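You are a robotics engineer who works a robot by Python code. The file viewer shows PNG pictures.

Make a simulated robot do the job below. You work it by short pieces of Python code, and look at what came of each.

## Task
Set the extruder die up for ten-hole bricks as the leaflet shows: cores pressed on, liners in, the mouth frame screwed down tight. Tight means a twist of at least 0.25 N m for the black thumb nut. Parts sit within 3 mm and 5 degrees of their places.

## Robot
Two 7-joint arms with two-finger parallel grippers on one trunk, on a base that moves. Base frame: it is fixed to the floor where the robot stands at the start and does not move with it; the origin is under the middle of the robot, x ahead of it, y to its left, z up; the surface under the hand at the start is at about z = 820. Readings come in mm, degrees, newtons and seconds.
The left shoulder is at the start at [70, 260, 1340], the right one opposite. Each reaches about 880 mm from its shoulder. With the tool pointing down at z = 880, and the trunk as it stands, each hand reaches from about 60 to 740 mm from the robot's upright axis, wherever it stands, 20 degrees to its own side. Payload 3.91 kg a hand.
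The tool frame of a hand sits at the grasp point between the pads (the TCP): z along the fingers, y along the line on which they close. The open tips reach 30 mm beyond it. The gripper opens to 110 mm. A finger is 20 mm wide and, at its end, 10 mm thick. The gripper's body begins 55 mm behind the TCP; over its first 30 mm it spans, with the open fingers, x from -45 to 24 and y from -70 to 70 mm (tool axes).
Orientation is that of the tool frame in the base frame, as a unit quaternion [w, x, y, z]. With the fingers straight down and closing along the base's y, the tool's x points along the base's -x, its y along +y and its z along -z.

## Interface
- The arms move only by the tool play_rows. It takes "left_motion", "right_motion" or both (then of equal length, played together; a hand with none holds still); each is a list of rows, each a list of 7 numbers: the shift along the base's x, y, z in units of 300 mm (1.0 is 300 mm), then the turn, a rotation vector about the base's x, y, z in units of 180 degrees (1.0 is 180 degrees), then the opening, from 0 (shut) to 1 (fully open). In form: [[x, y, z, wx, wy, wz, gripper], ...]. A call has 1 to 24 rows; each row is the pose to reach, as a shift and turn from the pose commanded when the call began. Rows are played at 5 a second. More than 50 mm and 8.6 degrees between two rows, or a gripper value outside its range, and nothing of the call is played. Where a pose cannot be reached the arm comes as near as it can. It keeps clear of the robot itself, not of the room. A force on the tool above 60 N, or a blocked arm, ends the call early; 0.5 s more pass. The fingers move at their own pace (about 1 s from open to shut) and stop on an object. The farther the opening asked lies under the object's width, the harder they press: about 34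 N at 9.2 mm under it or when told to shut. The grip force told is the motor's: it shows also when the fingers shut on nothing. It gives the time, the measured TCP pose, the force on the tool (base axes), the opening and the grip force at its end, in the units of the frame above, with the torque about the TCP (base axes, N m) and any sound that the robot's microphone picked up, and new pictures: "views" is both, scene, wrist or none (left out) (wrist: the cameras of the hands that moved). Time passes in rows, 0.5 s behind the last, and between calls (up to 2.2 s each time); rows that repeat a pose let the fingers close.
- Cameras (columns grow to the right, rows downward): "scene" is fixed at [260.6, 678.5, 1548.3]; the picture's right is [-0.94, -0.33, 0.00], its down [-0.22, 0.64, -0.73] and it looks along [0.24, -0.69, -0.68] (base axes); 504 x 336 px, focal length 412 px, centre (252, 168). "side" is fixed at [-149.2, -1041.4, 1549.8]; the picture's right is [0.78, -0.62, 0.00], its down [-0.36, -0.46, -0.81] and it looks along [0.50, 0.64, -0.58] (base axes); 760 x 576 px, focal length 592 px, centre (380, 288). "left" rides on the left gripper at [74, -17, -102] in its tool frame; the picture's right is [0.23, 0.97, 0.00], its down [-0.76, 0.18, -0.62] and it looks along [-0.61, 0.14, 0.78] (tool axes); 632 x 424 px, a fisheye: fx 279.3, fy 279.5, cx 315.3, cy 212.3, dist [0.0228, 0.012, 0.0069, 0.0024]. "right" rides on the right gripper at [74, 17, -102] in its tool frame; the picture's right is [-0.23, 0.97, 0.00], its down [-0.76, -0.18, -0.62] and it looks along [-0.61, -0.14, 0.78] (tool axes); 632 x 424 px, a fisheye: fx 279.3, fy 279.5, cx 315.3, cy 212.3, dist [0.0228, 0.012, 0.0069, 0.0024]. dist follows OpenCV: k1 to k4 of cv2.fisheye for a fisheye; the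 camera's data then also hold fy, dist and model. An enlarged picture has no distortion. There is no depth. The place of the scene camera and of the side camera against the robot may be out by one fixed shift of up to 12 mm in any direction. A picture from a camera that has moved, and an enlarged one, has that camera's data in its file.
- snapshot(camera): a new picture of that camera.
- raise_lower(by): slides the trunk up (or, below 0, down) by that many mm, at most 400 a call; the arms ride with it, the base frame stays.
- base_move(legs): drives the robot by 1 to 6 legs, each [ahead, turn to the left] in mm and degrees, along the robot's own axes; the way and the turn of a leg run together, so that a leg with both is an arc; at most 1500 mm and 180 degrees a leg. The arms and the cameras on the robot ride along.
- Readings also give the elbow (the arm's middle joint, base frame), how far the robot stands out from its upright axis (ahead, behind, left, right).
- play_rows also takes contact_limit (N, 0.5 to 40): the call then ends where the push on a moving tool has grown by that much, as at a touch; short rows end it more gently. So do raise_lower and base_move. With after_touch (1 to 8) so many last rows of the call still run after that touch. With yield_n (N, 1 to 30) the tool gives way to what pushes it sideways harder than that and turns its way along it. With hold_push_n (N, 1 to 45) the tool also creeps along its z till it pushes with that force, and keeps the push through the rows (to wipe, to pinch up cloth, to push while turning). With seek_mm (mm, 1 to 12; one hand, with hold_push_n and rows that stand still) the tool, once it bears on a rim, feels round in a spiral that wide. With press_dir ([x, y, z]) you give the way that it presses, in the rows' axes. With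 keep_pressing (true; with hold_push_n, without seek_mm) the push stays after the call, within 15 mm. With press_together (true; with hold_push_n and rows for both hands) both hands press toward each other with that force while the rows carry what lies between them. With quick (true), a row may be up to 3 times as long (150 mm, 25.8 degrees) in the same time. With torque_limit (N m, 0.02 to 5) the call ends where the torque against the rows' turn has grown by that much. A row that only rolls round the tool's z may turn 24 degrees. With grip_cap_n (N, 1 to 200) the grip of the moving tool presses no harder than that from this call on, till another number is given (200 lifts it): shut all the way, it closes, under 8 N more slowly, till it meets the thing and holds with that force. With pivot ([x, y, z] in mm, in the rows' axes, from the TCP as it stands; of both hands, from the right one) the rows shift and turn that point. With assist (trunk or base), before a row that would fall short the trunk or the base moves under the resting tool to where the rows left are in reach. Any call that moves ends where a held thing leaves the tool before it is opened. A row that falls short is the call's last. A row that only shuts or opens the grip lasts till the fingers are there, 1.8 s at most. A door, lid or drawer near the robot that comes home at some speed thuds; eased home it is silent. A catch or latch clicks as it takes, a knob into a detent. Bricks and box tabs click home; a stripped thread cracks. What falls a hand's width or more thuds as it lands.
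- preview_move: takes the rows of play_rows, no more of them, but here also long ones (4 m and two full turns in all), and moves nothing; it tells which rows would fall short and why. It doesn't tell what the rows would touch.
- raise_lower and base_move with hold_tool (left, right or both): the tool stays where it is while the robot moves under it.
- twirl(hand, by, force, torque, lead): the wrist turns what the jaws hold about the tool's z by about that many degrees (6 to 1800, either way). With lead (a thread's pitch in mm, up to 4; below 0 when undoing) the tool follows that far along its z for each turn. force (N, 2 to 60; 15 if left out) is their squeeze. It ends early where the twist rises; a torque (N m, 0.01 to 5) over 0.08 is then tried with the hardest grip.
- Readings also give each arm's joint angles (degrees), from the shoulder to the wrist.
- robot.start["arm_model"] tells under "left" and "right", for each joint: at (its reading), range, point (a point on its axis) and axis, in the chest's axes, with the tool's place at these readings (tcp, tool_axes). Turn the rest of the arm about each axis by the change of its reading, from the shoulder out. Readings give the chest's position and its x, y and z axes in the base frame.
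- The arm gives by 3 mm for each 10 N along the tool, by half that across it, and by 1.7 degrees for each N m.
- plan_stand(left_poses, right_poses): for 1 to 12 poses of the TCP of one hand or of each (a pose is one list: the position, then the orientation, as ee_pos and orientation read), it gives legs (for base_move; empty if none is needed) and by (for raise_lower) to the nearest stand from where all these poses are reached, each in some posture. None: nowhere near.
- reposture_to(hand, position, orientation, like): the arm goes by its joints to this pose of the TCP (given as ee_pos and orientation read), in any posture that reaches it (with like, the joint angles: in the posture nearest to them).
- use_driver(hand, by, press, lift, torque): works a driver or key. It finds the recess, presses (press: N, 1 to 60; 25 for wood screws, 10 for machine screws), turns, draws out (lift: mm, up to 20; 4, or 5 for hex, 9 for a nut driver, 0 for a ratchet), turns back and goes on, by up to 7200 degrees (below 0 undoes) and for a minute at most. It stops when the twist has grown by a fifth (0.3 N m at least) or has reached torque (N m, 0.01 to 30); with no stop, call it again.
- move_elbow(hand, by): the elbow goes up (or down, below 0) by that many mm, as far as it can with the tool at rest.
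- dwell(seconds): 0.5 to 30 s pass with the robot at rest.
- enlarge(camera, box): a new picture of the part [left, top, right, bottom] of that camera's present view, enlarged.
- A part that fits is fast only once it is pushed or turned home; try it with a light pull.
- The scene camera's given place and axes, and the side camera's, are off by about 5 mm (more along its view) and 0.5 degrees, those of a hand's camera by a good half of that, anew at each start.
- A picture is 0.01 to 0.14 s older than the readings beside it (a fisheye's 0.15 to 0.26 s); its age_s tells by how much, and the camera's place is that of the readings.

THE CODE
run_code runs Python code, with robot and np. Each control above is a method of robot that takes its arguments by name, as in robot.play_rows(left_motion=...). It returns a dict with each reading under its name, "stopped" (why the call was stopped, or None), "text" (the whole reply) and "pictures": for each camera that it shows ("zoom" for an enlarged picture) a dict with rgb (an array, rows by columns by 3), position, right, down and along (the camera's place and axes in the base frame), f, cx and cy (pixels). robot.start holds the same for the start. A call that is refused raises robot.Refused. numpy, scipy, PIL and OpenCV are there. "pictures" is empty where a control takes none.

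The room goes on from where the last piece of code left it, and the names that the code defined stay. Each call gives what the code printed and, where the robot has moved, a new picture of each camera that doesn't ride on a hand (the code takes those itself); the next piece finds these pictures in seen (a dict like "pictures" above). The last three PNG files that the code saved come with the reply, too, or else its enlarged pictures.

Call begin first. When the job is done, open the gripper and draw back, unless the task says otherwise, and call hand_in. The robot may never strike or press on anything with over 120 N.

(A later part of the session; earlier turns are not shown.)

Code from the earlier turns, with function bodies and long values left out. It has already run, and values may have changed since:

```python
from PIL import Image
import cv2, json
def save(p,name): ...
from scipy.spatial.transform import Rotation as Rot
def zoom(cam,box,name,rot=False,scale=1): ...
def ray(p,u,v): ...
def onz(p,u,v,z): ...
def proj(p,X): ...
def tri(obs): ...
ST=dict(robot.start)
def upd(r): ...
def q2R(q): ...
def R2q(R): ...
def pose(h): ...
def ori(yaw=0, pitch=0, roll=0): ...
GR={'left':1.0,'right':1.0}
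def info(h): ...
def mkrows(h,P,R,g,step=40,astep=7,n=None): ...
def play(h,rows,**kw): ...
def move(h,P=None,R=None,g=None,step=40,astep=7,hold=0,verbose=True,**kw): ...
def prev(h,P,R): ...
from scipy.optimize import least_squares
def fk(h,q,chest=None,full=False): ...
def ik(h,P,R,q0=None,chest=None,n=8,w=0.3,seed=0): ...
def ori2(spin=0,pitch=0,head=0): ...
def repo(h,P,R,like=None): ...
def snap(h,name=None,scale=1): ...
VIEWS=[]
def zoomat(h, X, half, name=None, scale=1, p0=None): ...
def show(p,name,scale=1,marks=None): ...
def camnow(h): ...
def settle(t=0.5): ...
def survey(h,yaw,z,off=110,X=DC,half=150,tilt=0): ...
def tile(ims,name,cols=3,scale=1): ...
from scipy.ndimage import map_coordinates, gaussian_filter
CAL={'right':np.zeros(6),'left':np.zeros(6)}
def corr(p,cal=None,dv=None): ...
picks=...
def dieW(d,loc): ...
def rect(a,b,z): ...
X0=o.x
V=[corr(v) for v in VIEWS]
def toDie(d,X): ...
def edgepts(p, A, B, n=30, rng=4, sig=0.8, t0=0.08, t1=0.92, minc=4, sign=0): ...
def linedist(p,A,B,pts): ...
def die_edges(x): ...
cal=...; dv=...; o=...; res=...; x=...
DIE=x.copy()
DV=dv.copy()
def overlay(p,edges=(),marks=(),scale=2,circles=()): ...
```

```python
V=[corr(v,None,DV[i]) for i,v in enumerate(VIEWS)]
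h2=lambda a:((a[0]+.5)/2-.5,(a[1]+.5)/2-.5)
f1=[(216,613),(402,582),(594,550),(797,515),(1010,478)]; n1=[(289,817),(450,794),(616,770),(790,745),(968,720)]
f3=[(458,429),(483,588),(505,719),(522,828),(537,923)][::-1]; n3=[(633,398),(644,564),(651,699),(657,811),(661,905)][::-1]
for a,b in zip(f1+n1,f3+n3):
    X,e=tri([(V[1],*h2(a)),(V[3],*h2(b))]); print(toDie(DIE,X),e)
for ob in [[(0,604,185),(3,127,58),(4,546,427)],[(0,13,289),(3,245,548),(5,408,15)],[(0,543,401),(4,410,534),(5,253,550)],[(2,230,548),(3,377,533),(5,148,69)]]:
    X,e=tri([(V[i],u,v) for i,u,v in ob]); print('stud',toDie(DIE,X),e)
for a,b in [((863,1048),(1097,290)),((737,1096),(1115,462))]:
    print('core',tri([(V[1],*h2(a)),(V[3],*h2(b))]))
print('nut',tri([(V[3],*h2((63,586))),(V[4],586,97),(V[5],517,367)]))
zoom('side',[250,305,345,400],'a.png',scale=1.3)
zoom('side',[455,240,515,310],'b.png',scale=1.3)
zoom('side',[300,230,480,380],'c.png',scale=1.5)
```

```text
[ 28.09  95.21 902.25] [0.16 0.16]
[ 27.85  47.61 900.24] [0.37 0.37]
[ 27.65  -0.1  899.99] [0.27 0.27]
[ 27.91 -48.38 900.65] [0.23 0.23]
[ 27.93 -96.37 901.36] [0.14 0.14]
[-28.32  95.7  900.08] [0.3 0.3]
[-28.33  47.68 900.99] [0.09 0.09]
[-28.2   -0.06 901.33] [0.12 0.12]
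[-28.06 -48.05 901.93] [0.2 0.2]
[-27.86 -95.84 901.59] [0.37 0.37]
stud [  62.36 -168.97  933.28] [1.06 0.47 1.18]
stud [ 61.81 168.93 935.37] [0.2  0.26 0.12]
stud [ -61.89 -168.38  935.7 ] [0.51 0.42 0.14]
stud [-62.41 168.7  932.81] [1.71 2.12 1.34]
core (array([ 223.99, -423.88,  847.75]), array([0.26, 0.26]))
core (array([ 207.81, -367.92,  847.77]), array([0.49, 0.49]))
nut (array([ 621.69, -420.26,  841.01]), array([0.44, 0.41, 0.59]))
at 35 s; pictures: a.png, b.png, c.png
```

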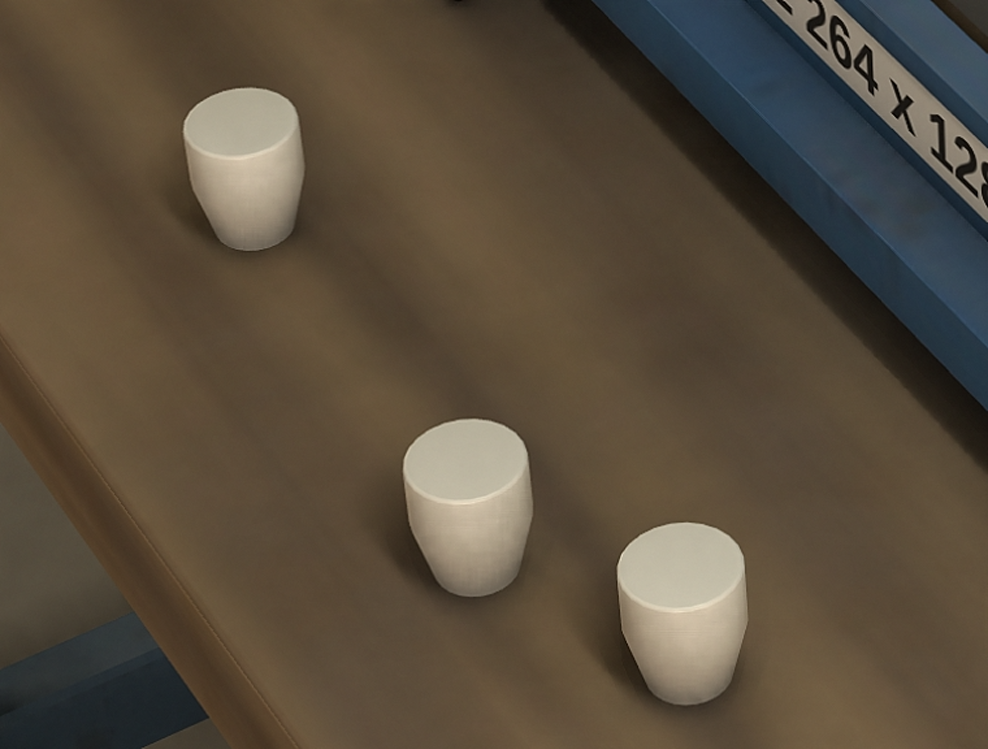

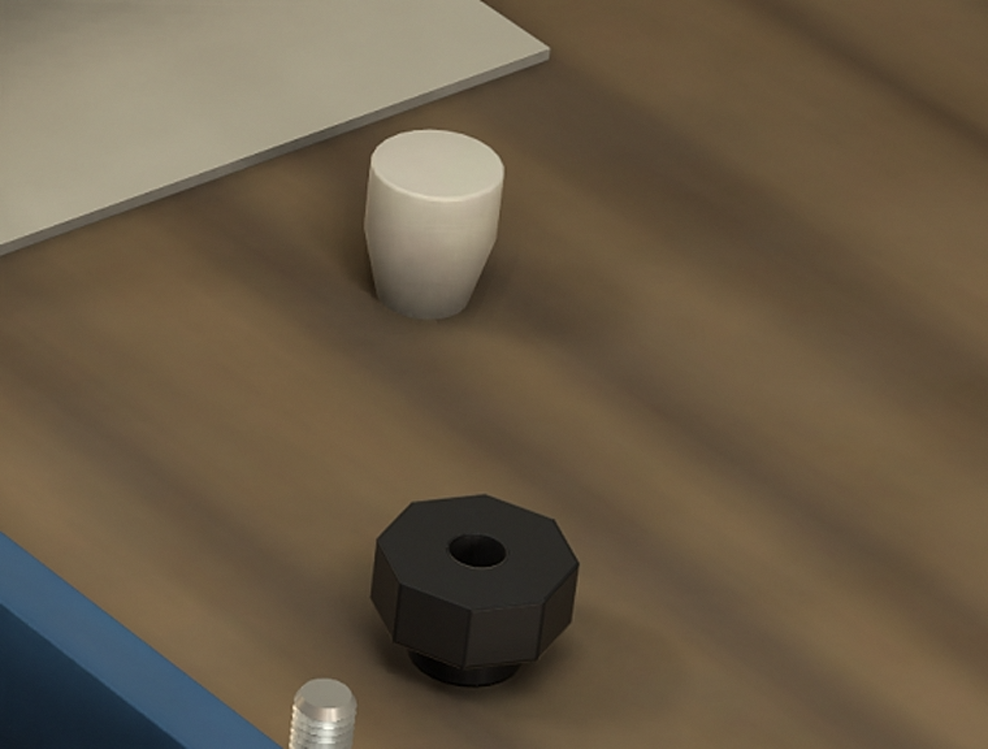

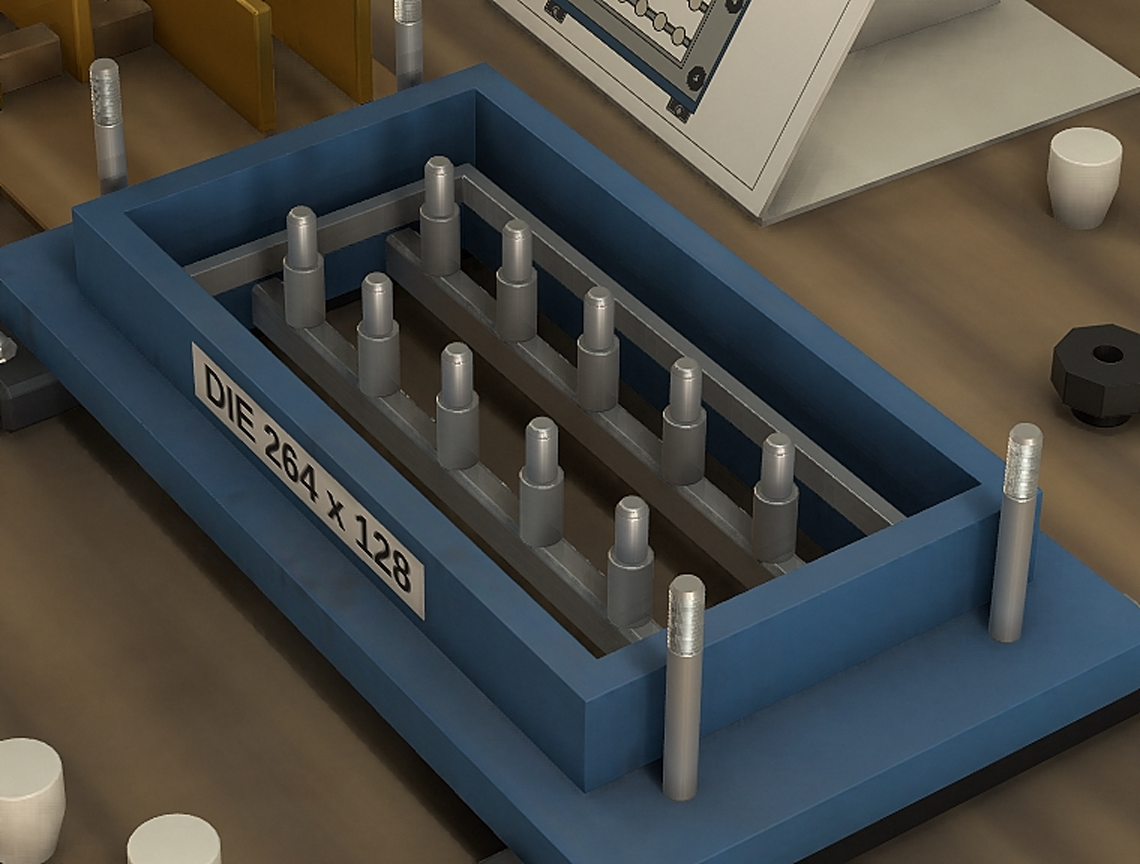

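```python
def go(h,P=None,R=None,g=None,verbose=True,fine=False,**kw):
    p0,R0=pose(h)
    if P is None: P=p0
    if R is None: R=R0
    r=move(h,P,R,g,hold=2,verbose=False,**kw)
    if 'out of reach' in r['text']: print('!!',[l for l in r['text'].split('\n') if 'out of reach' in l])
    if fine and not r['stopped']:
        for k in range(2):
            if np.linalg.norm(pose(h)[0]-P)<0.6: break
            r=move(h,P,R,hold=1,verbose=False)
    snd=[l for l in r['text'].split('\n') if 'sound' in l or 'heard' in l]
    if verbose or snd: print(info(h),*snd)
    return r
def circ_pts(p,C,r,n=48,rng=5,sign=-1,minc=2,sig=0.8):
    if '_g' not in p: p['_g']=gaussian_filter(np.asarray(p['rgb']).astype(float),(sig,sig,0))
    g=p['_g'].mean(2); H,W=g.shape; out=[]
    c0=proj(p,C)
    for t in np.linspace(0,2*np.pi,n,endpoint=False):
        e=np.array([np.cos(t),np.sin(t),0]); e2=np.array([-np.sin(t),np.cos(t),0])
        a=proj(p,C+r*e); d=proj(p,C+r*e+.01*e2)-a; d/=np.linalg.norm(d); nrm=np.array([-d[1],d[0]])
        if nrm@(a-c0)<0: nrm=-nrm
        if not(3<a[0]<W-3 and 3<a[1]<H-3): continue
        s=np.arange(-rng-1,rng+1.01,.25); pr=0
        for k in (-1,0,1):
            xy=a[None]+s[:,None]*nrm+k*d; pr=pr+map_coordinates(g,[xy[:,1],xy[:,0]],order=1,mode='nearest')/3
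        gr=np.gradient(pr,.25); m=gaussian_filter(sign*gr if sign else np.abs(gr),2); i=np.argmax(m[4:-4])+4
        if m[i]<minc or i<=4 or i>=len(s)-5: continue
        out.append(a+(s[i]+.25*.5*(m[i-1]-m[i+1])/(m[i-1]-2*m[i]+m[i+1]-1e-9))*nrm)
    return np.array(out).reshape(-1,2)
def fitcirc(p,C,r,rngs=(10,5,3),sign=-1,free_r=False,minc=2):
    C=np.array(C,float)
    for rng in rngs:
        pts=circ_pts(p,C,r,rng=rng,sign=sign,minc=minc); W=np.array([onz(p,u,v,C[2])[:2] for u,v in pts])
        f=(lambda y:np.linalg.norm(W-y[:2],axis=1)-y[2]) if free_r else (lambda y:np.linalg.norm(W-y[:2],axis=1)-r)
        o=least_squares(f,np.r_[C[:2],r] if free_r else C[:2],loss='cauchy',f_scale=.4 if rng>5 else .2)
        C[:2]=o.x[:2]
        if free_r: r=o.x[2]
    return C,r,(np.abs(o.fun)<.4).sum()
for i in [0,1,3,4]:
    print(i,[fitcirc(V[i],c,12,(4,3,2),free_r=True) for c in ([224,-423.9,847.8],[207.8,-367.9,847.8])])
for i in [0,1,4]: print(onz(V[i],*[(229,514),(223,554),(87,435)][[0,1,4].index(i)],847.8))
```

```text
0 [(array([ 223.02, -424.39,  847.8 ]), np.float64(13.387394595768551), np.int64(45)), (array([ 204.86, -367.77,  847.8 ]), np.float64(13.386841730520853), np.int64(43))]
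1 [(array([ 222.89, -424.5 ,  847.8 ]), np.float64(13.398459190776052), np.int64(43)), (array([ 204.74, -367.81,  847.8 ]), np.float64(13.408820940944663), np.int64(42))]
3 [(array([ 224.04, -423.45,  847.8 ]), np.float64(13.371711843389152), np.int64(45)), (array([ 205.98, -366.95,  847.8 ]), np.float64(13.390173187625328), np.int64(44))]
4 [(array([ 223.11, -425.01,  847.8 ]), np.float64(13.426329237758722), np.int64(47)), (array([ 204.99, -368.35,  847.8 ]), np.float64(13.428056512276687), np.int64(44))]
[ 230.25 -235.97  847.8 ]
[ 230.04 -235.79  847.8 ]
[ 233.41 -235.33  847.8 ]
at 35 s; pictures: none, as the robot has not moved
```

```python
for z in [847,848,849,850,851,852]:
    cs=np.array([[fitcirc(V[i],[c[0],c[1],z],13.3,(5,3,2),free_r=True)[0][:2] for c in ([223,-424],[205,-367.9])] for i in [0,1,3,4]])
    print(z,cs.mean(0).ravel(),cs.std(0).ravel())
r=go('right',[270,-310,1000],ori(265.4),g=0.0)
r=go('right',[265,-310,870],ori(265.4),fine=True)
r=move('right',[265,-310,840],ori(265.4),step=3,contact_limit=4); print(r['text'])
settle(); print(info('right'))
r=go('right',[265,-310,930],ori(265.4))
```

```text
847 [ 222.66 -424.51  204.5  -367.76] [0.57 0.73 0.61 0.66]
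848 [ 223.42 -424.29  205.3  -367.71] [0.43 0.52 0.46 0.46]
849 [ 224.18 -424.08  206.11 -367.66] [0.29 0.32 0.32 0.26]
850 [ 224.93 -423.86  206.92 -367.61] [0.17 0.11 0.2  0.07]
851 [ 225.69 -423.65  207.73 -367.56] [0.14 0.11 0.16 0.15]
852 [ 226.44 -423.44  208.54 -367.51] [0.24 0.31 0.25 0.34]
right p=[ 269.4 -309.8  998.7] ypr=[-94.5,0.3,-0.1] F=[0.6, -0.5, 0.0] T=[-0.01, 0.01, -0.03] w=0.0 gf=26.1 stop=None t=37.1
right p=[ 264.4 -310.2  870.2] ypr=[-94.3,0.1,0.2] F=[-0.1, 0.2, 0.0] T=[0.0, 0.01, -0.02] w=0.0 gf=26.8 stop=None t=40.2
right p=[ 266.2 -307.   850.2] ypr=[-94.9,0.2,0.2] F=[-0.4, 0.8, 0.3] T=[0.0, -0.03, 0.0] w=0.0 gf=26.3 stop=stopped in row 9 (right hand): the force on the tool changed by as much as was asked; the commanded pose now lies on the row's line, as far along as the tool got t=42.5
time_s: 42.5
left_ee_pos: [422.0, 280.8, 1081.6]
left_orientation: [0.001, 1.0, 0.001, -0.001]
left_contact_force: [-0.2, 0.6, 0.4]
left_wrist_torque: [0.0, 0.0, 0.01]
left_width: 110.0
left_finger_force: 0.0
left_joint angles: [103.7, 39.7, -124.5, 124.7, -62.9, -5.2, -9.4]
left_elbow: [373.2, 481.2, 1456.3]
right_ee_pos: [266.2, -307.0, 850.2]
right_orientation: [0.002, 0.737, 0.676, 0.0]
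right_contact_force: [-0.4, 0.8, 0.3]
right_wrist_torque: [0.0, -0.03, 0.0]
right_width: 0.0
right_finger_force: 26.3
right_joint angles: [59.7, 46.3, -124.0, 116.7, -43.2, -41.8, -116.4]
right_elbow: [304.1, -515.5, 1243.2]
right joints allow a turn about the tool's z of: [290.0, -60.0]
trunk travel left (down, up): [-911.0, 29.0]
robot x, y, heading: [1.3, -0.4, -0.2]
stands out: [522.0, 284.0, 561.0, 595.0]
chest position: [1.5, 0.5, 1400.4]
chest axes: [[1.0, 0.0, -0.0001], [0.0, 1.0, 0.0], [0.0001, 0.0, 1.0]]
stopped in row 9 (right hand): the force on the tool changed by as much as was asked; the commanded pose now lies on the row's line, as far along as the tool got
right p=[ 267.8 -308.3  850.3] ypr=[-94.9,0.2,0.2] F=[-0.2, 0.3, 0.2] T=[0.0, 0.04, -0.01] w=0.0 gf=26.5 stop=None t=43.0
right p=[ 264.8 -309.4  927.2] ypr=[-94.3,0.1,0.1] F=[0.3, -0.2, -0.1] T=[0.01, 0.02, 0.03] w=0.0 gf=26.0 stop=None t=44.2
at 44 s; pictures: scene, side
```

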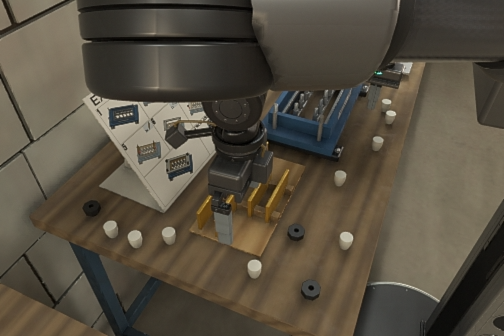

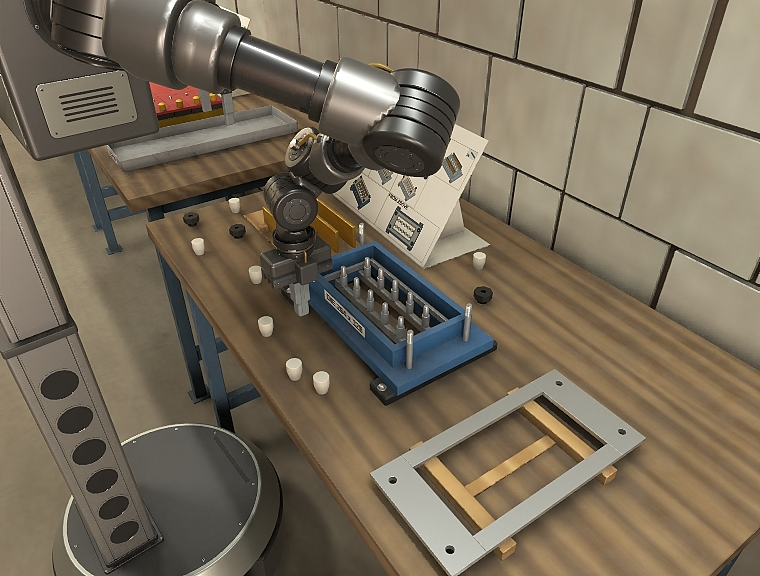

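```python
ZC=850.7; RC=13.3
YD=DIE[2]
def look(h,X,half=60,name=None,scale=1):
    p=corr(zoomat(h,X,half)); 
    if name: show(p,name,scale)
    return p
def findcore(h,X,half=50,wide=True):
    X=np.array([X[0],X[1],ZC]); p=look(h,X,half)
    if wide:
        # coarse search by ring score
        g=gaussian_filter(np.asarray(p['rgb']).astype(float).mean(2),2); best=[]
        ts=np.linspace(0,2*np.pi,24,endpoint=False); E=np.stack([np.cos(ts),np.sin(ts),0*ts],1)
        for dx in np.arange(-16,16.1,1):
            for dy in np.arange(-16,16.1,1):
                C=X+[dx,dy,0]; a=proj(p,C+E*(RC-1.2)); b=proj(p,C+E*(RC+1.2))
                d=map_coordinates(g,[a[:,1],a[:,0]],order=1,mode='nearest')-map_coordinates(g,[b[:,1],b[:,0]],order=1,mode='nearest')
                best.append((np.sum(np.sign(d)*np.sqrt(np.abs(d))),dx,dy))
        _,dx,dy=max(best); X=X+[dx,dy,0]
    C,r,n=fitcirc(p,X,RC,(10,5,3),free_r=True)
    return C,r,n,p
r=go('right',[232,-235,925],ori(270+YD),g=0.45,fine=True)
C,rr,n,p=findcore('right',[232,-235]); print(C,rr,n)
Image.fromarray(overlay(p,circles=[(C,rr)],scale=1)).save('a.png'); snap('right','b.png',1.5); print(ST['right_joint angles'])
```

```text
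right p=[ 230.4 -234.8  925.3] ypr=[-94.9,-0.2,0.1] F=[-1.3, 0.2, -0.3] T=[0.01, 0.0, -0.02] w=49.1 gf=0.1 stop=None t=46.8
[ 225.43 -234.1   850.7 ] 13.247931545169864 48
[67.4, 28.9, -127.6, 135.0, -66.5, -47.9, -72.6]
at 47 s; pictures: scene, side, a.png, b.png
```

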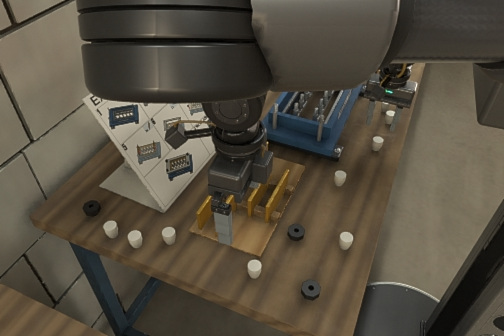

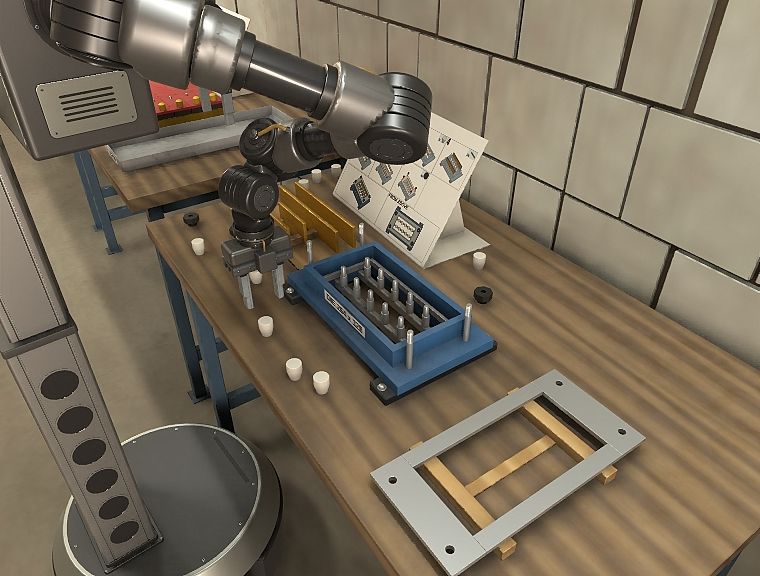

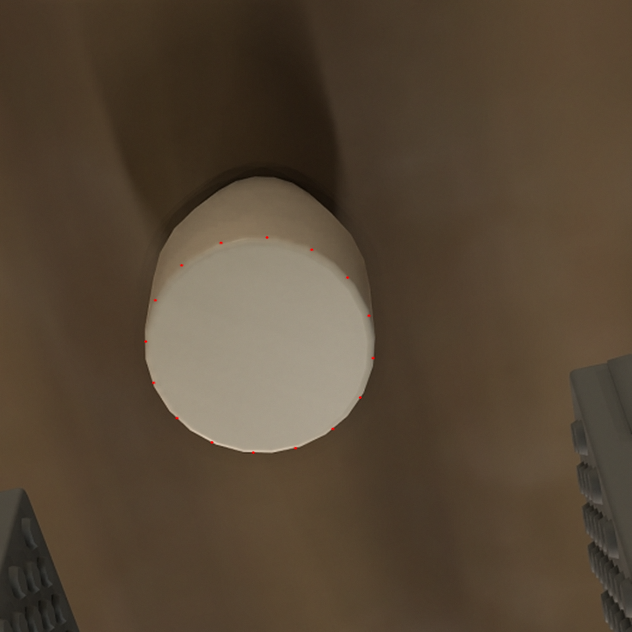

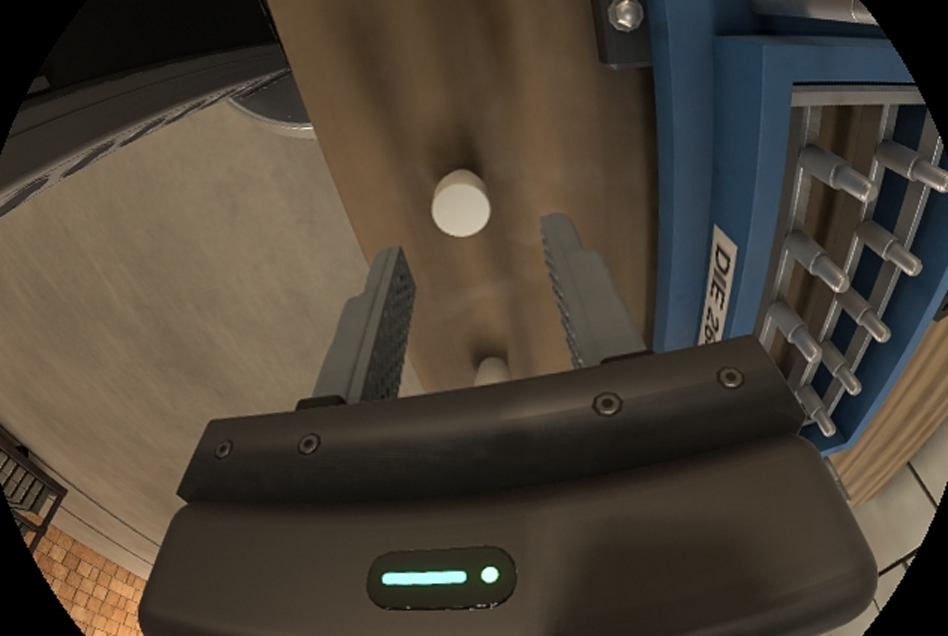

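```python
for k in range(3):
    settle(0.5); print(info('right'),ST['right_joint angles'],ST['chest position'])
C,rr,n,p=findcore('right',[226,-234]); print(C,rr,n)
for i in [0,1,2,4]: print(fitcirc(V[i],[230,-235,ZC],13.3,(6,3,2),free_r=True))
```

```text
right p=[ 230.4 -234.6  925.4] ypr=[-94.9,-0.3,-0.0] F=[-0.5, 0.5, -0.3] T=[0.01, 0.0, 0.02] w=49.1 gf=0.0 stop=None t=47.3 [67.4, 29.0, -127.6, 135.0, -66.4, -47.9, -72.7] [0.5, 0.7, 1401.1]
right p=[ 230.3 -234.6  925.4] ypr=[-94.9,-0.3,-0.0] F=[0.4, -0.4, 1.4] T=[-0.02, 0.01, -0.01] w=49.1 gf=0.2 stop=None t=47.8 [67.4, 29.0, -127.6, 135.0, -66.4, -47.9, -72.7] [0.4, 0.7, 1401.1]
right p=[ 230.3 -234.7  925.4] ypr=[-94.9,-0.3,-0.0] F=[0.2, 0.3, -0.3] T=[0.02, 0.03, 0.0] w=49.1 gf=0.0 stop=None t=48.3 [67.4, 29.0, -127.6, 135.0, -66.4, -47.9, -72.7] [0.4, 0.7, 1401.1]
[ 227.51 -234.78  850.7 ] 13.292910106613846 47
(array([ 228.21, -234.76,  850.7 ]), np.float64(13.318285919362351), np.int64(41))
(array([ 228.4 , -234.91,  850.7 ]), np.float64(13.28597780074123), np.int64(40))
(array([ 228.14, -234.95,  850.7 ]), np.float64(13.33743898191395), np.int64(41))
(array([ 228.31, -234.94,  850.7 ]), np.float64(13.277984455666283), np.int64(31))
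at 48 s; pictures: scene, side, 082_zoom.png
```

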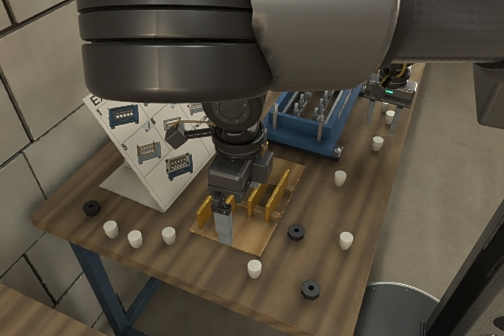

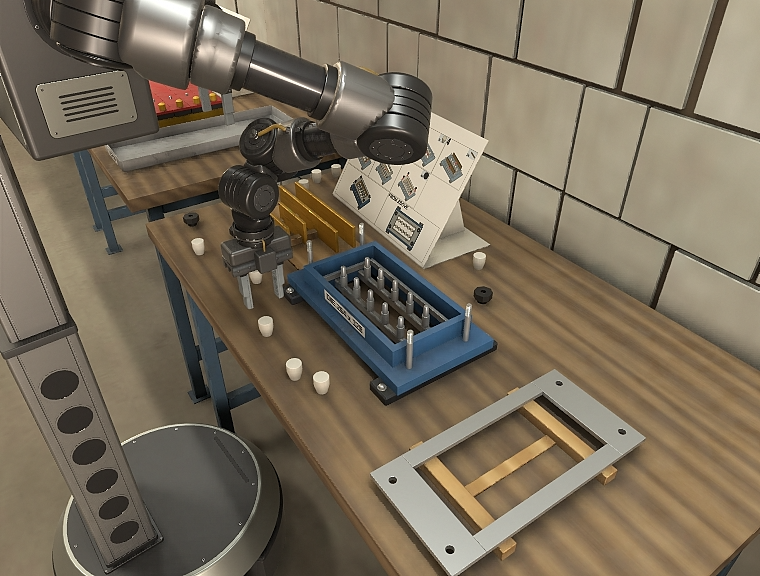

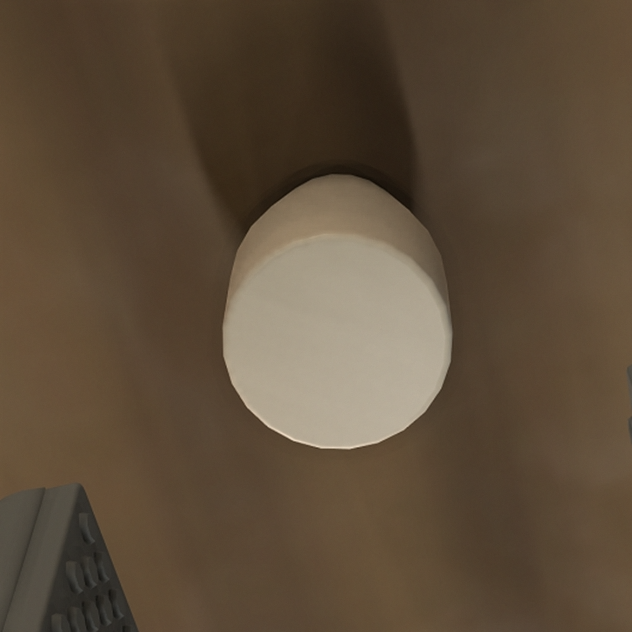

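```python
def go(h,P=None,R=None,g=None,verbose=True,fine=False,tol=0.5,**kw):
    p0,R0=pose(h)
    if P is None: P=p0
    if R is None: R=R0
    P=np.array(P,float)
    r=move(h,P,R,g,hold=1,verbose=False,**kw)
    if 'out of reach' in r['text']: print('!!',[l for l in r['text'].split('\n') if 'out of reach' in l])
    snd=[l for l in r['text'].split('\n') if 'sound' in l or 'heard' in l]
    if not r['stopped']:
        settle(0.5)
        if fine:
            for k in range(3):
                if np.linalg.norm(pose(h)[0]-P)<tol and (pose(h)[1]*R.inv()).magnitude()<np.radians(.5): break
                r=move(h,P,R,hold=1,verbose=False); settle(0.5)
    if verbose or snd: print(info(h),*snd)
    return r
def grip(h,g,n=3,**kw):
    GR[h]=g; r=play(h,[[0,0,0,0,0,0,g]]*n,**kw); return r
def extra(r):
    keys=('time_s','left_','right_','trunk','robot x','stands','chest','left joints','right joints')
    return [l for l in r['text'].split('\n') if not l.startswith(keys) or 'sound' in l]
RY=ori(270+YD)
C=np.array([227.9,-234.8,ZC])
r=go('right',[C[0],C[1],890],RY,fine=True)
r=go('right',[C[0],C[1],863],RY,fine=True,step=10)
C2,rr,n,p=findcore('right',C,wide=False,half=60); print(C2,rr,n)
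r=grip('right',0.0); print(info('right'),extra(r))
r=go('right',[C[0],C[1],980],RY)
p=look('right',pose('right')[0]+[0,0,-20],70,'a.png')
zoom('side',[220,230,310,320],'b.png')
```

```text
right p=[ 228.3 -234.8  890.5] ypr=[-94.5,-0.2,0.1] F=[0.3, 0.7, -0.5] T=[0.01, -0.02, 0.02] w=49.1 gf=0.2 stop=None t=52.8
right p=[ 229.3 -236.2  862.5] ypr=[-94.8,-0.0,0.0] F=[-0.1, 1.0, 0.7] T=[0.0, 0.04, 0.0] w=49.1 gf=0.1 stop=None t=58.0
[ 227.43 -236.36  850.7 ] 13.289296737566202 44
right p=[ 229.4 -236.2  862.6] ypr=[-94.8,-0.0,0.0] F=[0.5, -0.3, 0.0] T=[-0.02, -0.02, -0.03] w=26.0 gf=34.3 stop=None t=59.2 []
!! ['right hand out of reach, approached as far as the arm can: row 3 (row 3: joint 3, 4 at its end (1 is at the shoulder); short by 8.0 mm and 0.0 degrees)']
right p=[ 225.1 -234.9  972.4] ypr=[-94.5,0.3,0.2] F=[-0.2, 0.3, -0.8] T=[0.01, 0.01, 0.0] w=26.0 gf=34.7 stop=None t=61.1
at 61 s; pictures: scene, side, a.png, b.png
```

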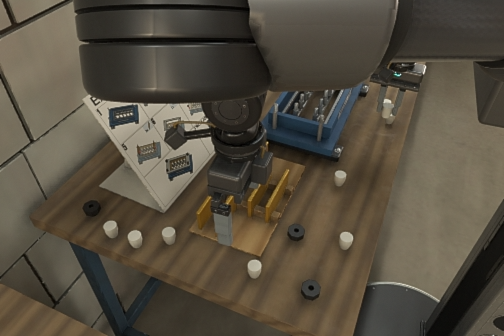

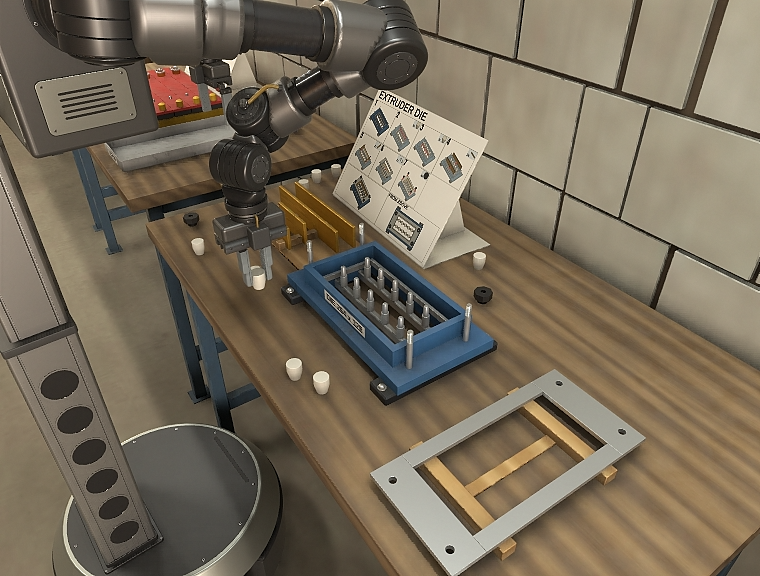

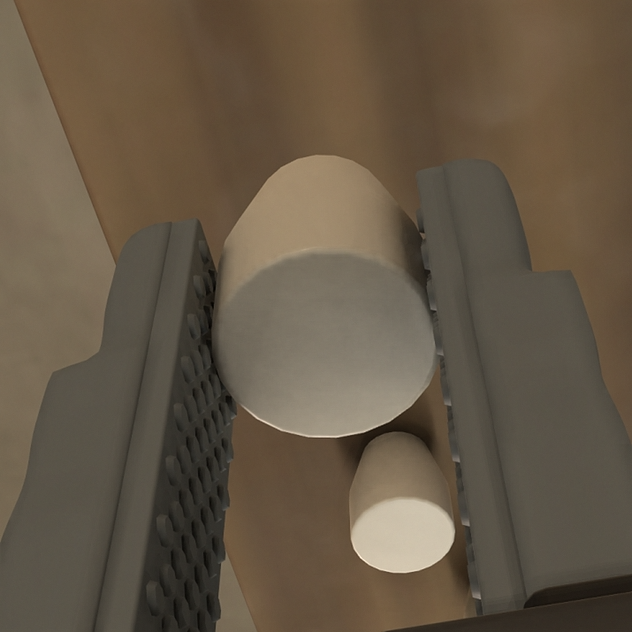

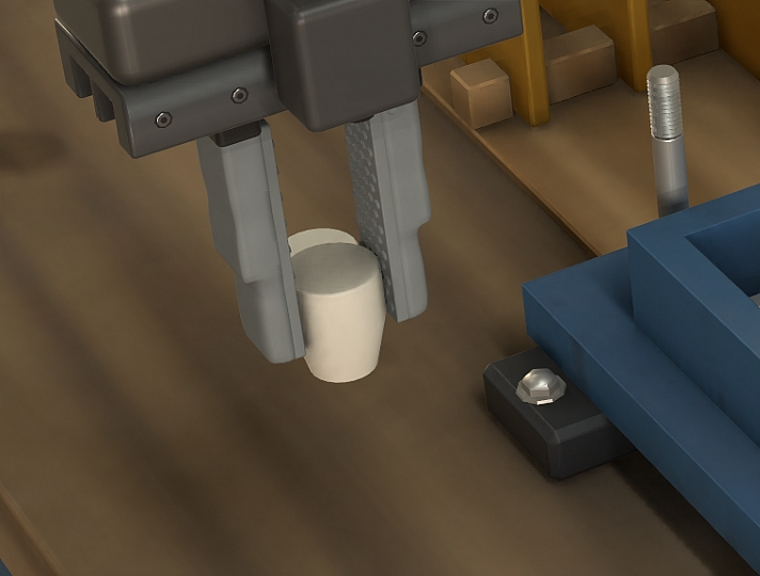

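```python
def camM(p): return np.array([p['right'],p['down'],p['along']]).T
CAMT={'right':np.array([74,17,-102.]),'left':np.array([74,-17,-102.])}
# nominal camera pose in the tool frame from the stored views
def cam_in_tool(vs):
    ts=[];Rs=[]
    for v in vs:
        P,R=v['tcp']; ts.append(R.inv().apply(np.array(v['position'])-P)); U,_,Vt=np.linalg.svd(camM(v)); Rs.append(R.inv()*Rot.from_matrix(U@Vt))
    return np.mean(ts,0),Rot.concatenate(Rs).mean(),np.std(ts,0)
print(cam_in_tool(VIEWS))
CT={'right':cam_in_tool(VIEWS)[:2]}
def toolcam(p):
    # the (corrected) camera in tool coordinates
    h=p['hand']; t,R=CT[h]; q=dict(p); q['position']=t; q['right'],q['down'],q['along']=R.as_matrix().T; return corr(q)
def tool_from_cam(p):
    q=toolcam(p); R=camM(p)@camM(q).T; return np.array(p['position'])-R@q['position'],Rot.from_matrix(R)
def register(p,edges,rngs=(6,3,2),n=24,mask=None,sp=1.0,sr=.25):
    dv=np.zeros(6); z=np.zeros(6)
    for rng in rngs:
        q=corr(p,z,dv); OB=[]
        for A,B in edges:
            pts=edgepts(q,A,B,n=n,rng=rng,minc=3)
            if '_g' in q: p['_g']=q['_g']
            if len(pts)>2: OB.append((A,B,pts))
        def res(y):
            q=corr(p,z,y); return np.concatenate([linedist(q,A,B,pts) for A,B,pts in OB])
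        for k in range(4):
            r0=res(dv); w=1/np.sqrt(1+(r0/(rng/5))**2) if k else 1/np.sqrt(1+(r0/(rng/1.5))**2)
            o=least_squares(lambda y:np.r_[res(y)*w,y[:3]/sp,y[3:]/sr],dv); dv=o.x
    r0=res(dv); return corr(p,z,dv),dv,(np.abs(r0)<.6).sum(),len(r0)
def held_core(h,zt):
    P,R=pose(h); p=zoomat(h,P+R.apply([0,0,zt]),65); q=toolcam(p)
    C,r,n=fitcirc(q,[0,0,zt],RC,(16,8,4),sign=0,free_r=True,minc=1); return C,r,n,q
PIN=lambda i,j:dieW(DIE,[28*i,48*j,901.])
T=PIN(1,-2)
r=go('right',[300,-300,985],RY)
r=go('right',[T[0],T[1],975],RY)
r=go('right',[T[0],T[1],952],RY)
Ct,rr,n,q=held_core('right',12.0); print(Ct,rr,n)
Image.fromarray(overlay(q,circles=[(Ct,rr)],scale=1)).save('a.png')
p=look('right',T+[0,40,-20],150)
pr,dv,ni,nn=register(p,die_edges(DIE)); print(dv,ni,nn); Pt,Rt=tool_from_cam(pr); print(Pt,pose('right')[0],T)
Image.fromarray(overlay(pr,die_edges(DIE),marks=[PIN(i,j) for i in(-1,1) for j in range(-2,3)])).save('b.png')
```

```text
(array([  74.35,   16.65, -102.74]), Rotation.from_matrix(array([[-0.23, -0.76, -0.61],
                            [ 0.97, -0.18, -0.14],
                            [ 0.  , -0.62,  0.78]])), array([0.83, 1.24, 0.51]))
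right p=[ 299.7 -299.9  985.9] ypr=[-94.5,-0.3,-0.2] F=[0.4, -0.2, -1.1] T=[-0.02, -0.01, 0.01] w=26.0 gf=33.7 stop=None t=63.0
right p=[ 442.8 -441.8  974.1] ypr=[-94.5,0.0,-0.2] F=[1.1, -0.2, 0.7] T=[0.02, -0.03, 0.0] w=26.0 gf=33.9 stop=None t=65.3
right p=[ 442.6 -439.   952.8] ypr=[-94.9,-0.0,0.0] F=[-0.2, 0.4, -0.6] T=[0.01, 0.05, -0.01] w=26.0 gf=33.9 stop=None t=66.6
[-0.16 -0.09 12.  ] 12.920350741602602 35
[-0.74 -0.04 -0.03 -0.05 -0.02  0.08] 111 146
[ 444.84 -438.55  952.29] [ 442.6 -439.   952.8] [ 443.41 -440.22  901.  ]
at 67 s; pictures: scene, side, a.png, b.png
```

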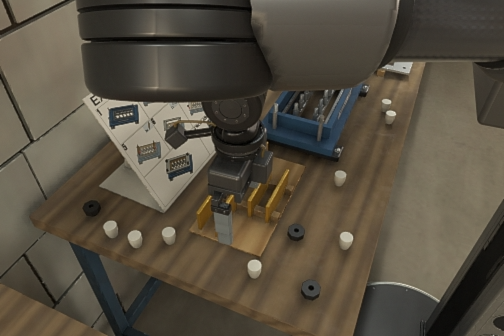

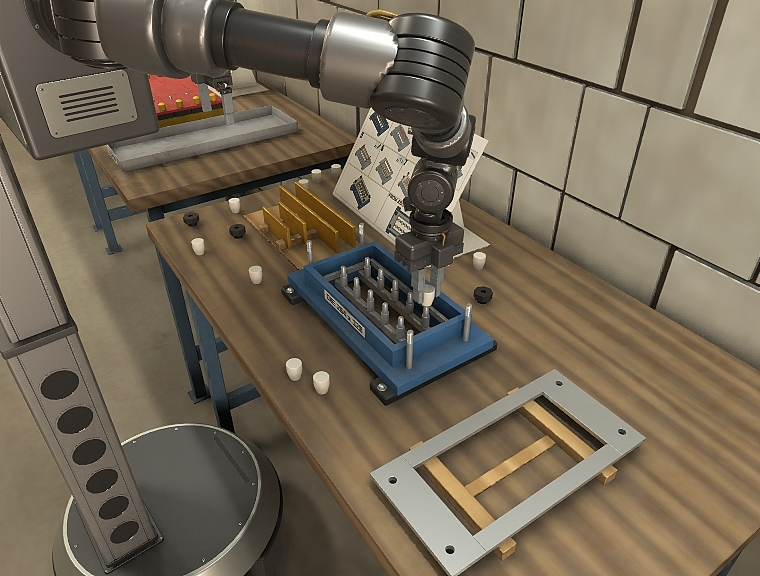

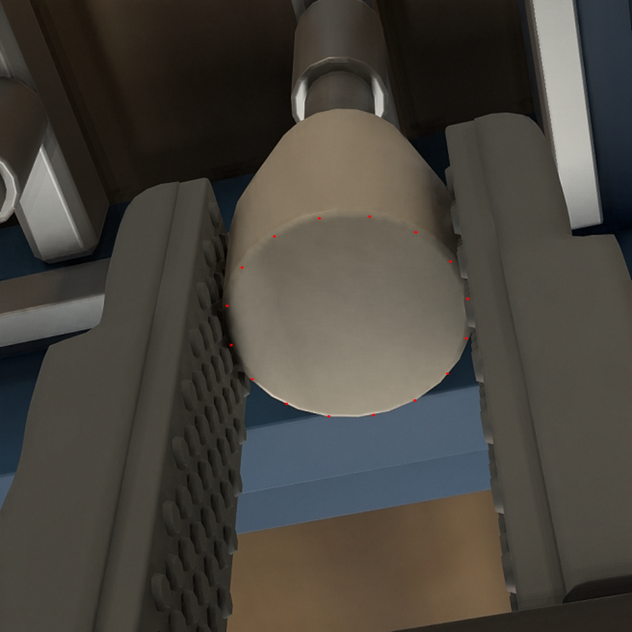

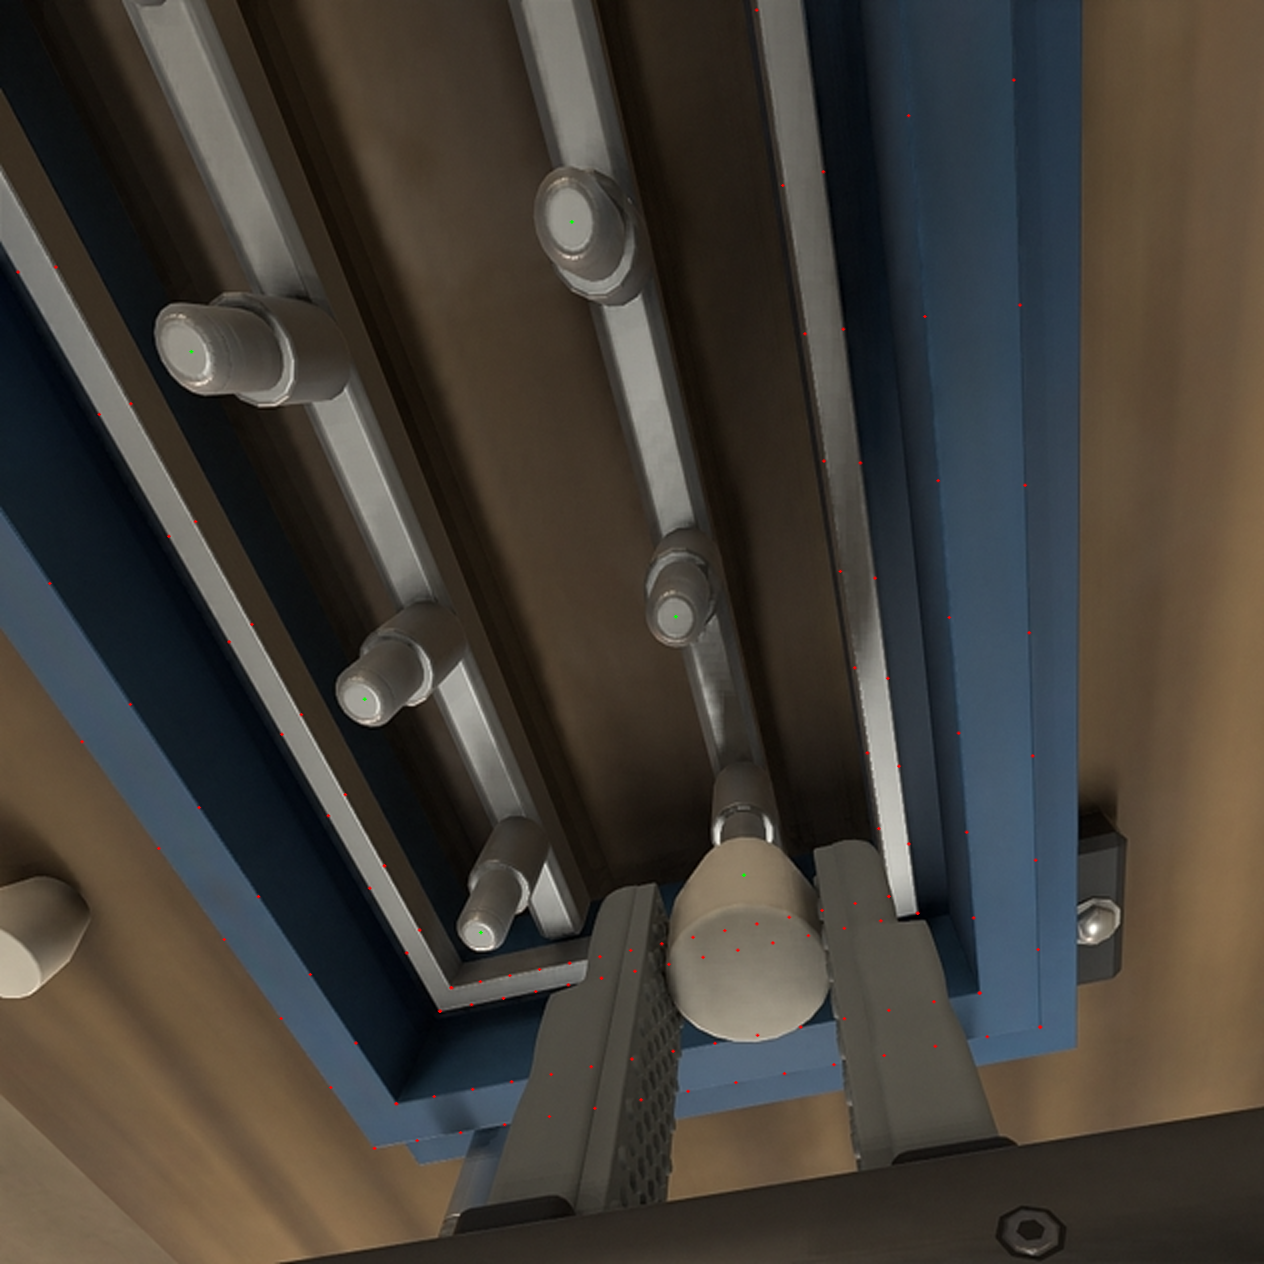

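```python
def rel(h,d=(0,0,0),rv=(0,0,0),n=None,hold=1,step=10,rest=True,**kw):
    d=np.array(d,float); rv=np.array(rv,float)
    if n is None: n=int(max(1,np.ceil(np.linalg.norm(d)/step),np.ceil(np.linalg.norm(rv)/7)))
    rows=[list(d*(i+1)/n/300)+list(rv*(i+1)/n/180)+[GR[h]] for i in range(n)]; rows+=[rows[-1]]*hold
    r=play(h,rows,**kw); st=r['stopped']
    if rest and not st: settle(0.5)
    return r
def vis_tool(h,X=None,half=150,edges=None,name=None):
    if X is None:
        P,R=pose(h); X=P+R.apply([40,0,70])
    p=look(h,X,half); E=die_edges(DIE) if edges is None else edges
    pr,dv,ni,nn=register(p,E); Pt,Rt=tool_from_cam(pr)
    if name: Image.fromarray(overlay(pr,E,marks=[PIN(i,j) for i in(-1,1) for j in range(-2,3)],scale=1.5)).save(name)
    return Pt,Rt,dv,ni,pr
def servo(h,Ct,T,Rw=None,tol=0.35,n=4,**kw):
    # bring tool point Ct to world T (3D)
    for k in range(n+1):
        Pt,Rt,dv,ni,pr=vis_tool(h,**kw); X=Pt+Rt.apply(Ct); d=np.array(T)-X
        rv=np.degrees((Rw*Rt.inv()).as_rotvec()) if Rw is not None else np.zeros(3)
        print('  servo',d,rv,'dv',dv,ni,'read-vis',pose(h)[0]-Pt)
        if (np.linalg.norm(d[:2])<tol and abs(d[2])<1.5 and np.linalg.norm(rv)<.45) or k==n: break
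        if np.linalg.norm(rv)<.3: rv=np.zeros(3)
        rel(h,d-np.cross(np.radians(rv),X-Pt),rv)
    return Pt,Rt,d
Cb=Ct+[0,0,30.5]
Pt,Rt,d=servo('right',Cb,T+[0,0,4],RY)
```

```text
servo [-1.29 -1.55 -4.76] [-0.   -0.11  0.36] dv [-0.67 -0.11 -0.03 -0.06 -0.03  0.06] 106 read-vis [-2.28 -0.48  0.54]
  servo [ 0.6  -0.79  0.4 ] [-0.13  0.35 -0.17] dv [-0.53  0.06 -0.52 -0.06  0.05 -0.06] 108 read-vis [-0.06 -0.72  1.3 ]
  servo [-1.03  0.98 -0.51] [-0.   -0.11 -0.13] dv [-0.06 -0.   -0.91  0.01  0.04  0.02] 108 read-vis [-1.82 -1.85  0.59]
  servo [-0.95 -0.14  1.08] [ 0.01 -0.13 -0.17] dv [-0.53  0.35 -0.73 -0.12  0.02  0.01] 107 read-vis [-0.06  0.73  0.88]
  servo [-0.33  0.33 -0.85] [ 0.06 -0.13 -0.15] dv [-0.69  0.55 -0.15 -0.13 -0.02 -0.03] 110 read-vis [-0.94 -0.34  0.85]
at 71 s; pictures: scene, side, 129_zoom.png, 133_zoom.png, 137_zoom.png
```

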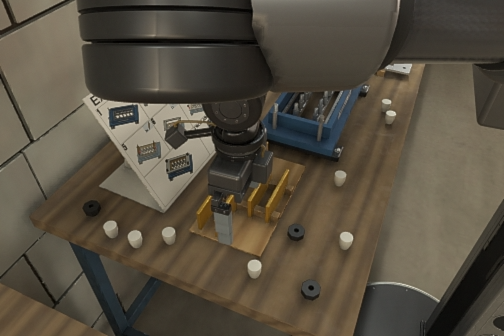

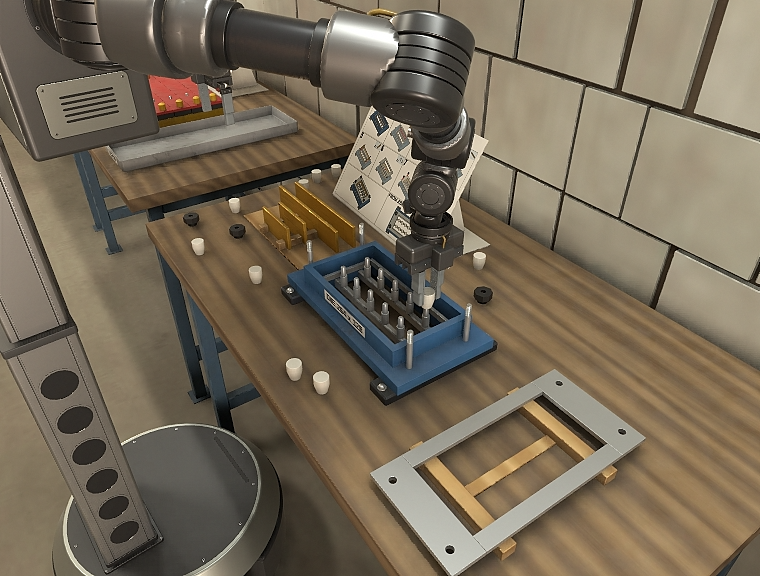

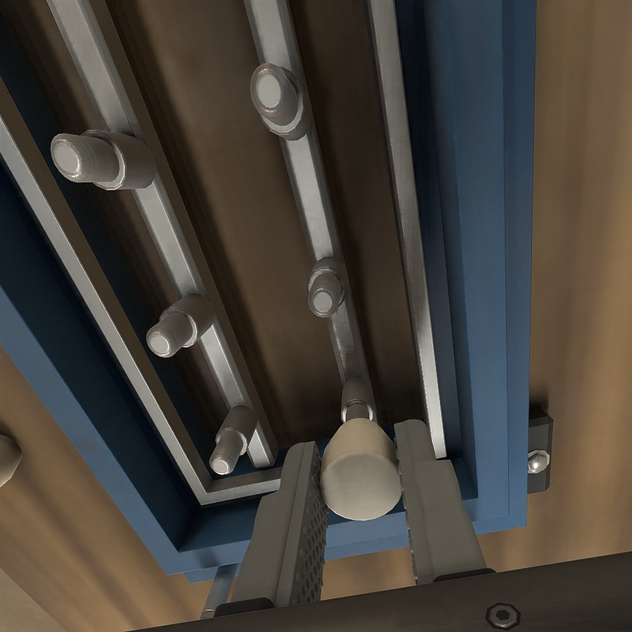

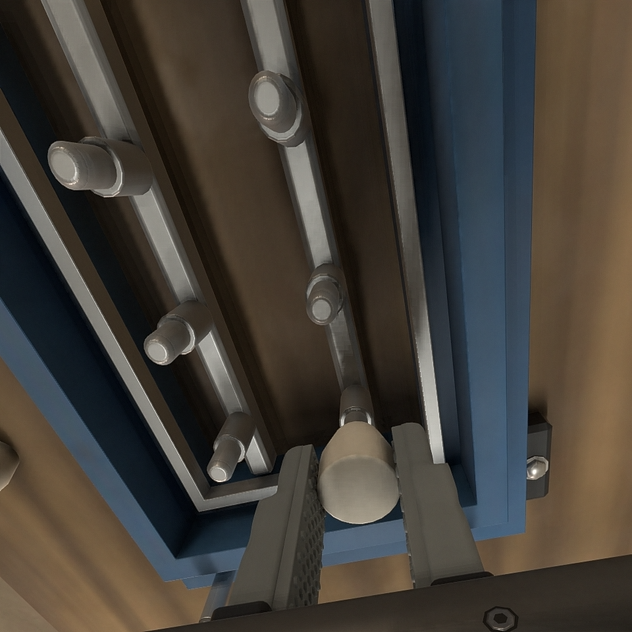

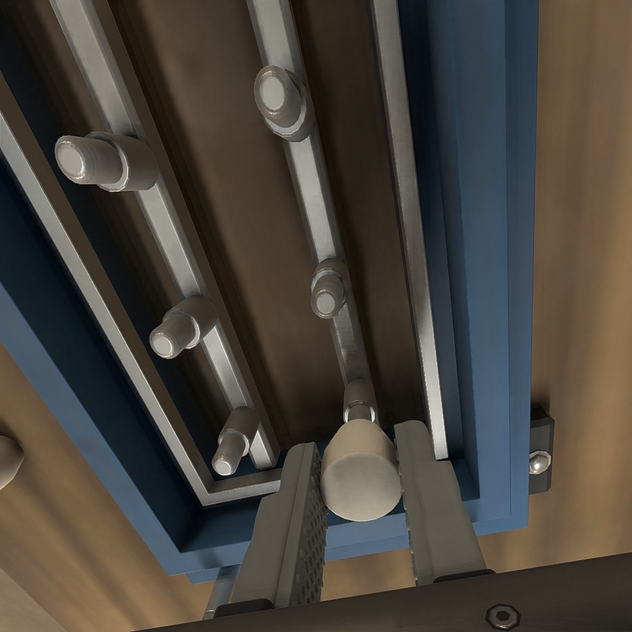

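```python
r=rel('right',[0,0,-28],step=2,hold=0,contact_limit=8); print(info('right'),extra(r))
settle(); print(info('right'))
Pt,Rt,dv,ni,pr=vis_tool('right',name='a.png'); print(Pt+Rt.apply(Cb)-T)
```

```text
right p=[ 443.  -439.1  927.3] ypr=[-94.5,-0.0,0.0] F=[-1.8, -1.1, -0.8] T=[-0.01, -0.08, 0.06] w=26.0 gf=34.0 stop=stopped in row 14 (right hand): the force on the tool changed by as much as was asked; the commanded pose now lies on the row's line, as far along as the tool got t=74.1 ['heard: snap', "stopped in row 14 (right hand): the force on the tool changed by as much as was asked; the commanded pose now lies on the row's line, as far along as the tool got"]
right p=[ 443.  -439.1  927.3] ypr=[-94.5,0.1,0.1] F=[-2.7, -1.1, 0.9] T=[-0.05, -0.12, 0.05] w=26.0 gf=34.2 stop=None t=74.6
[  0.18   0.02 -16.95]
at 75 s; pictures: scene, side, a.png
```

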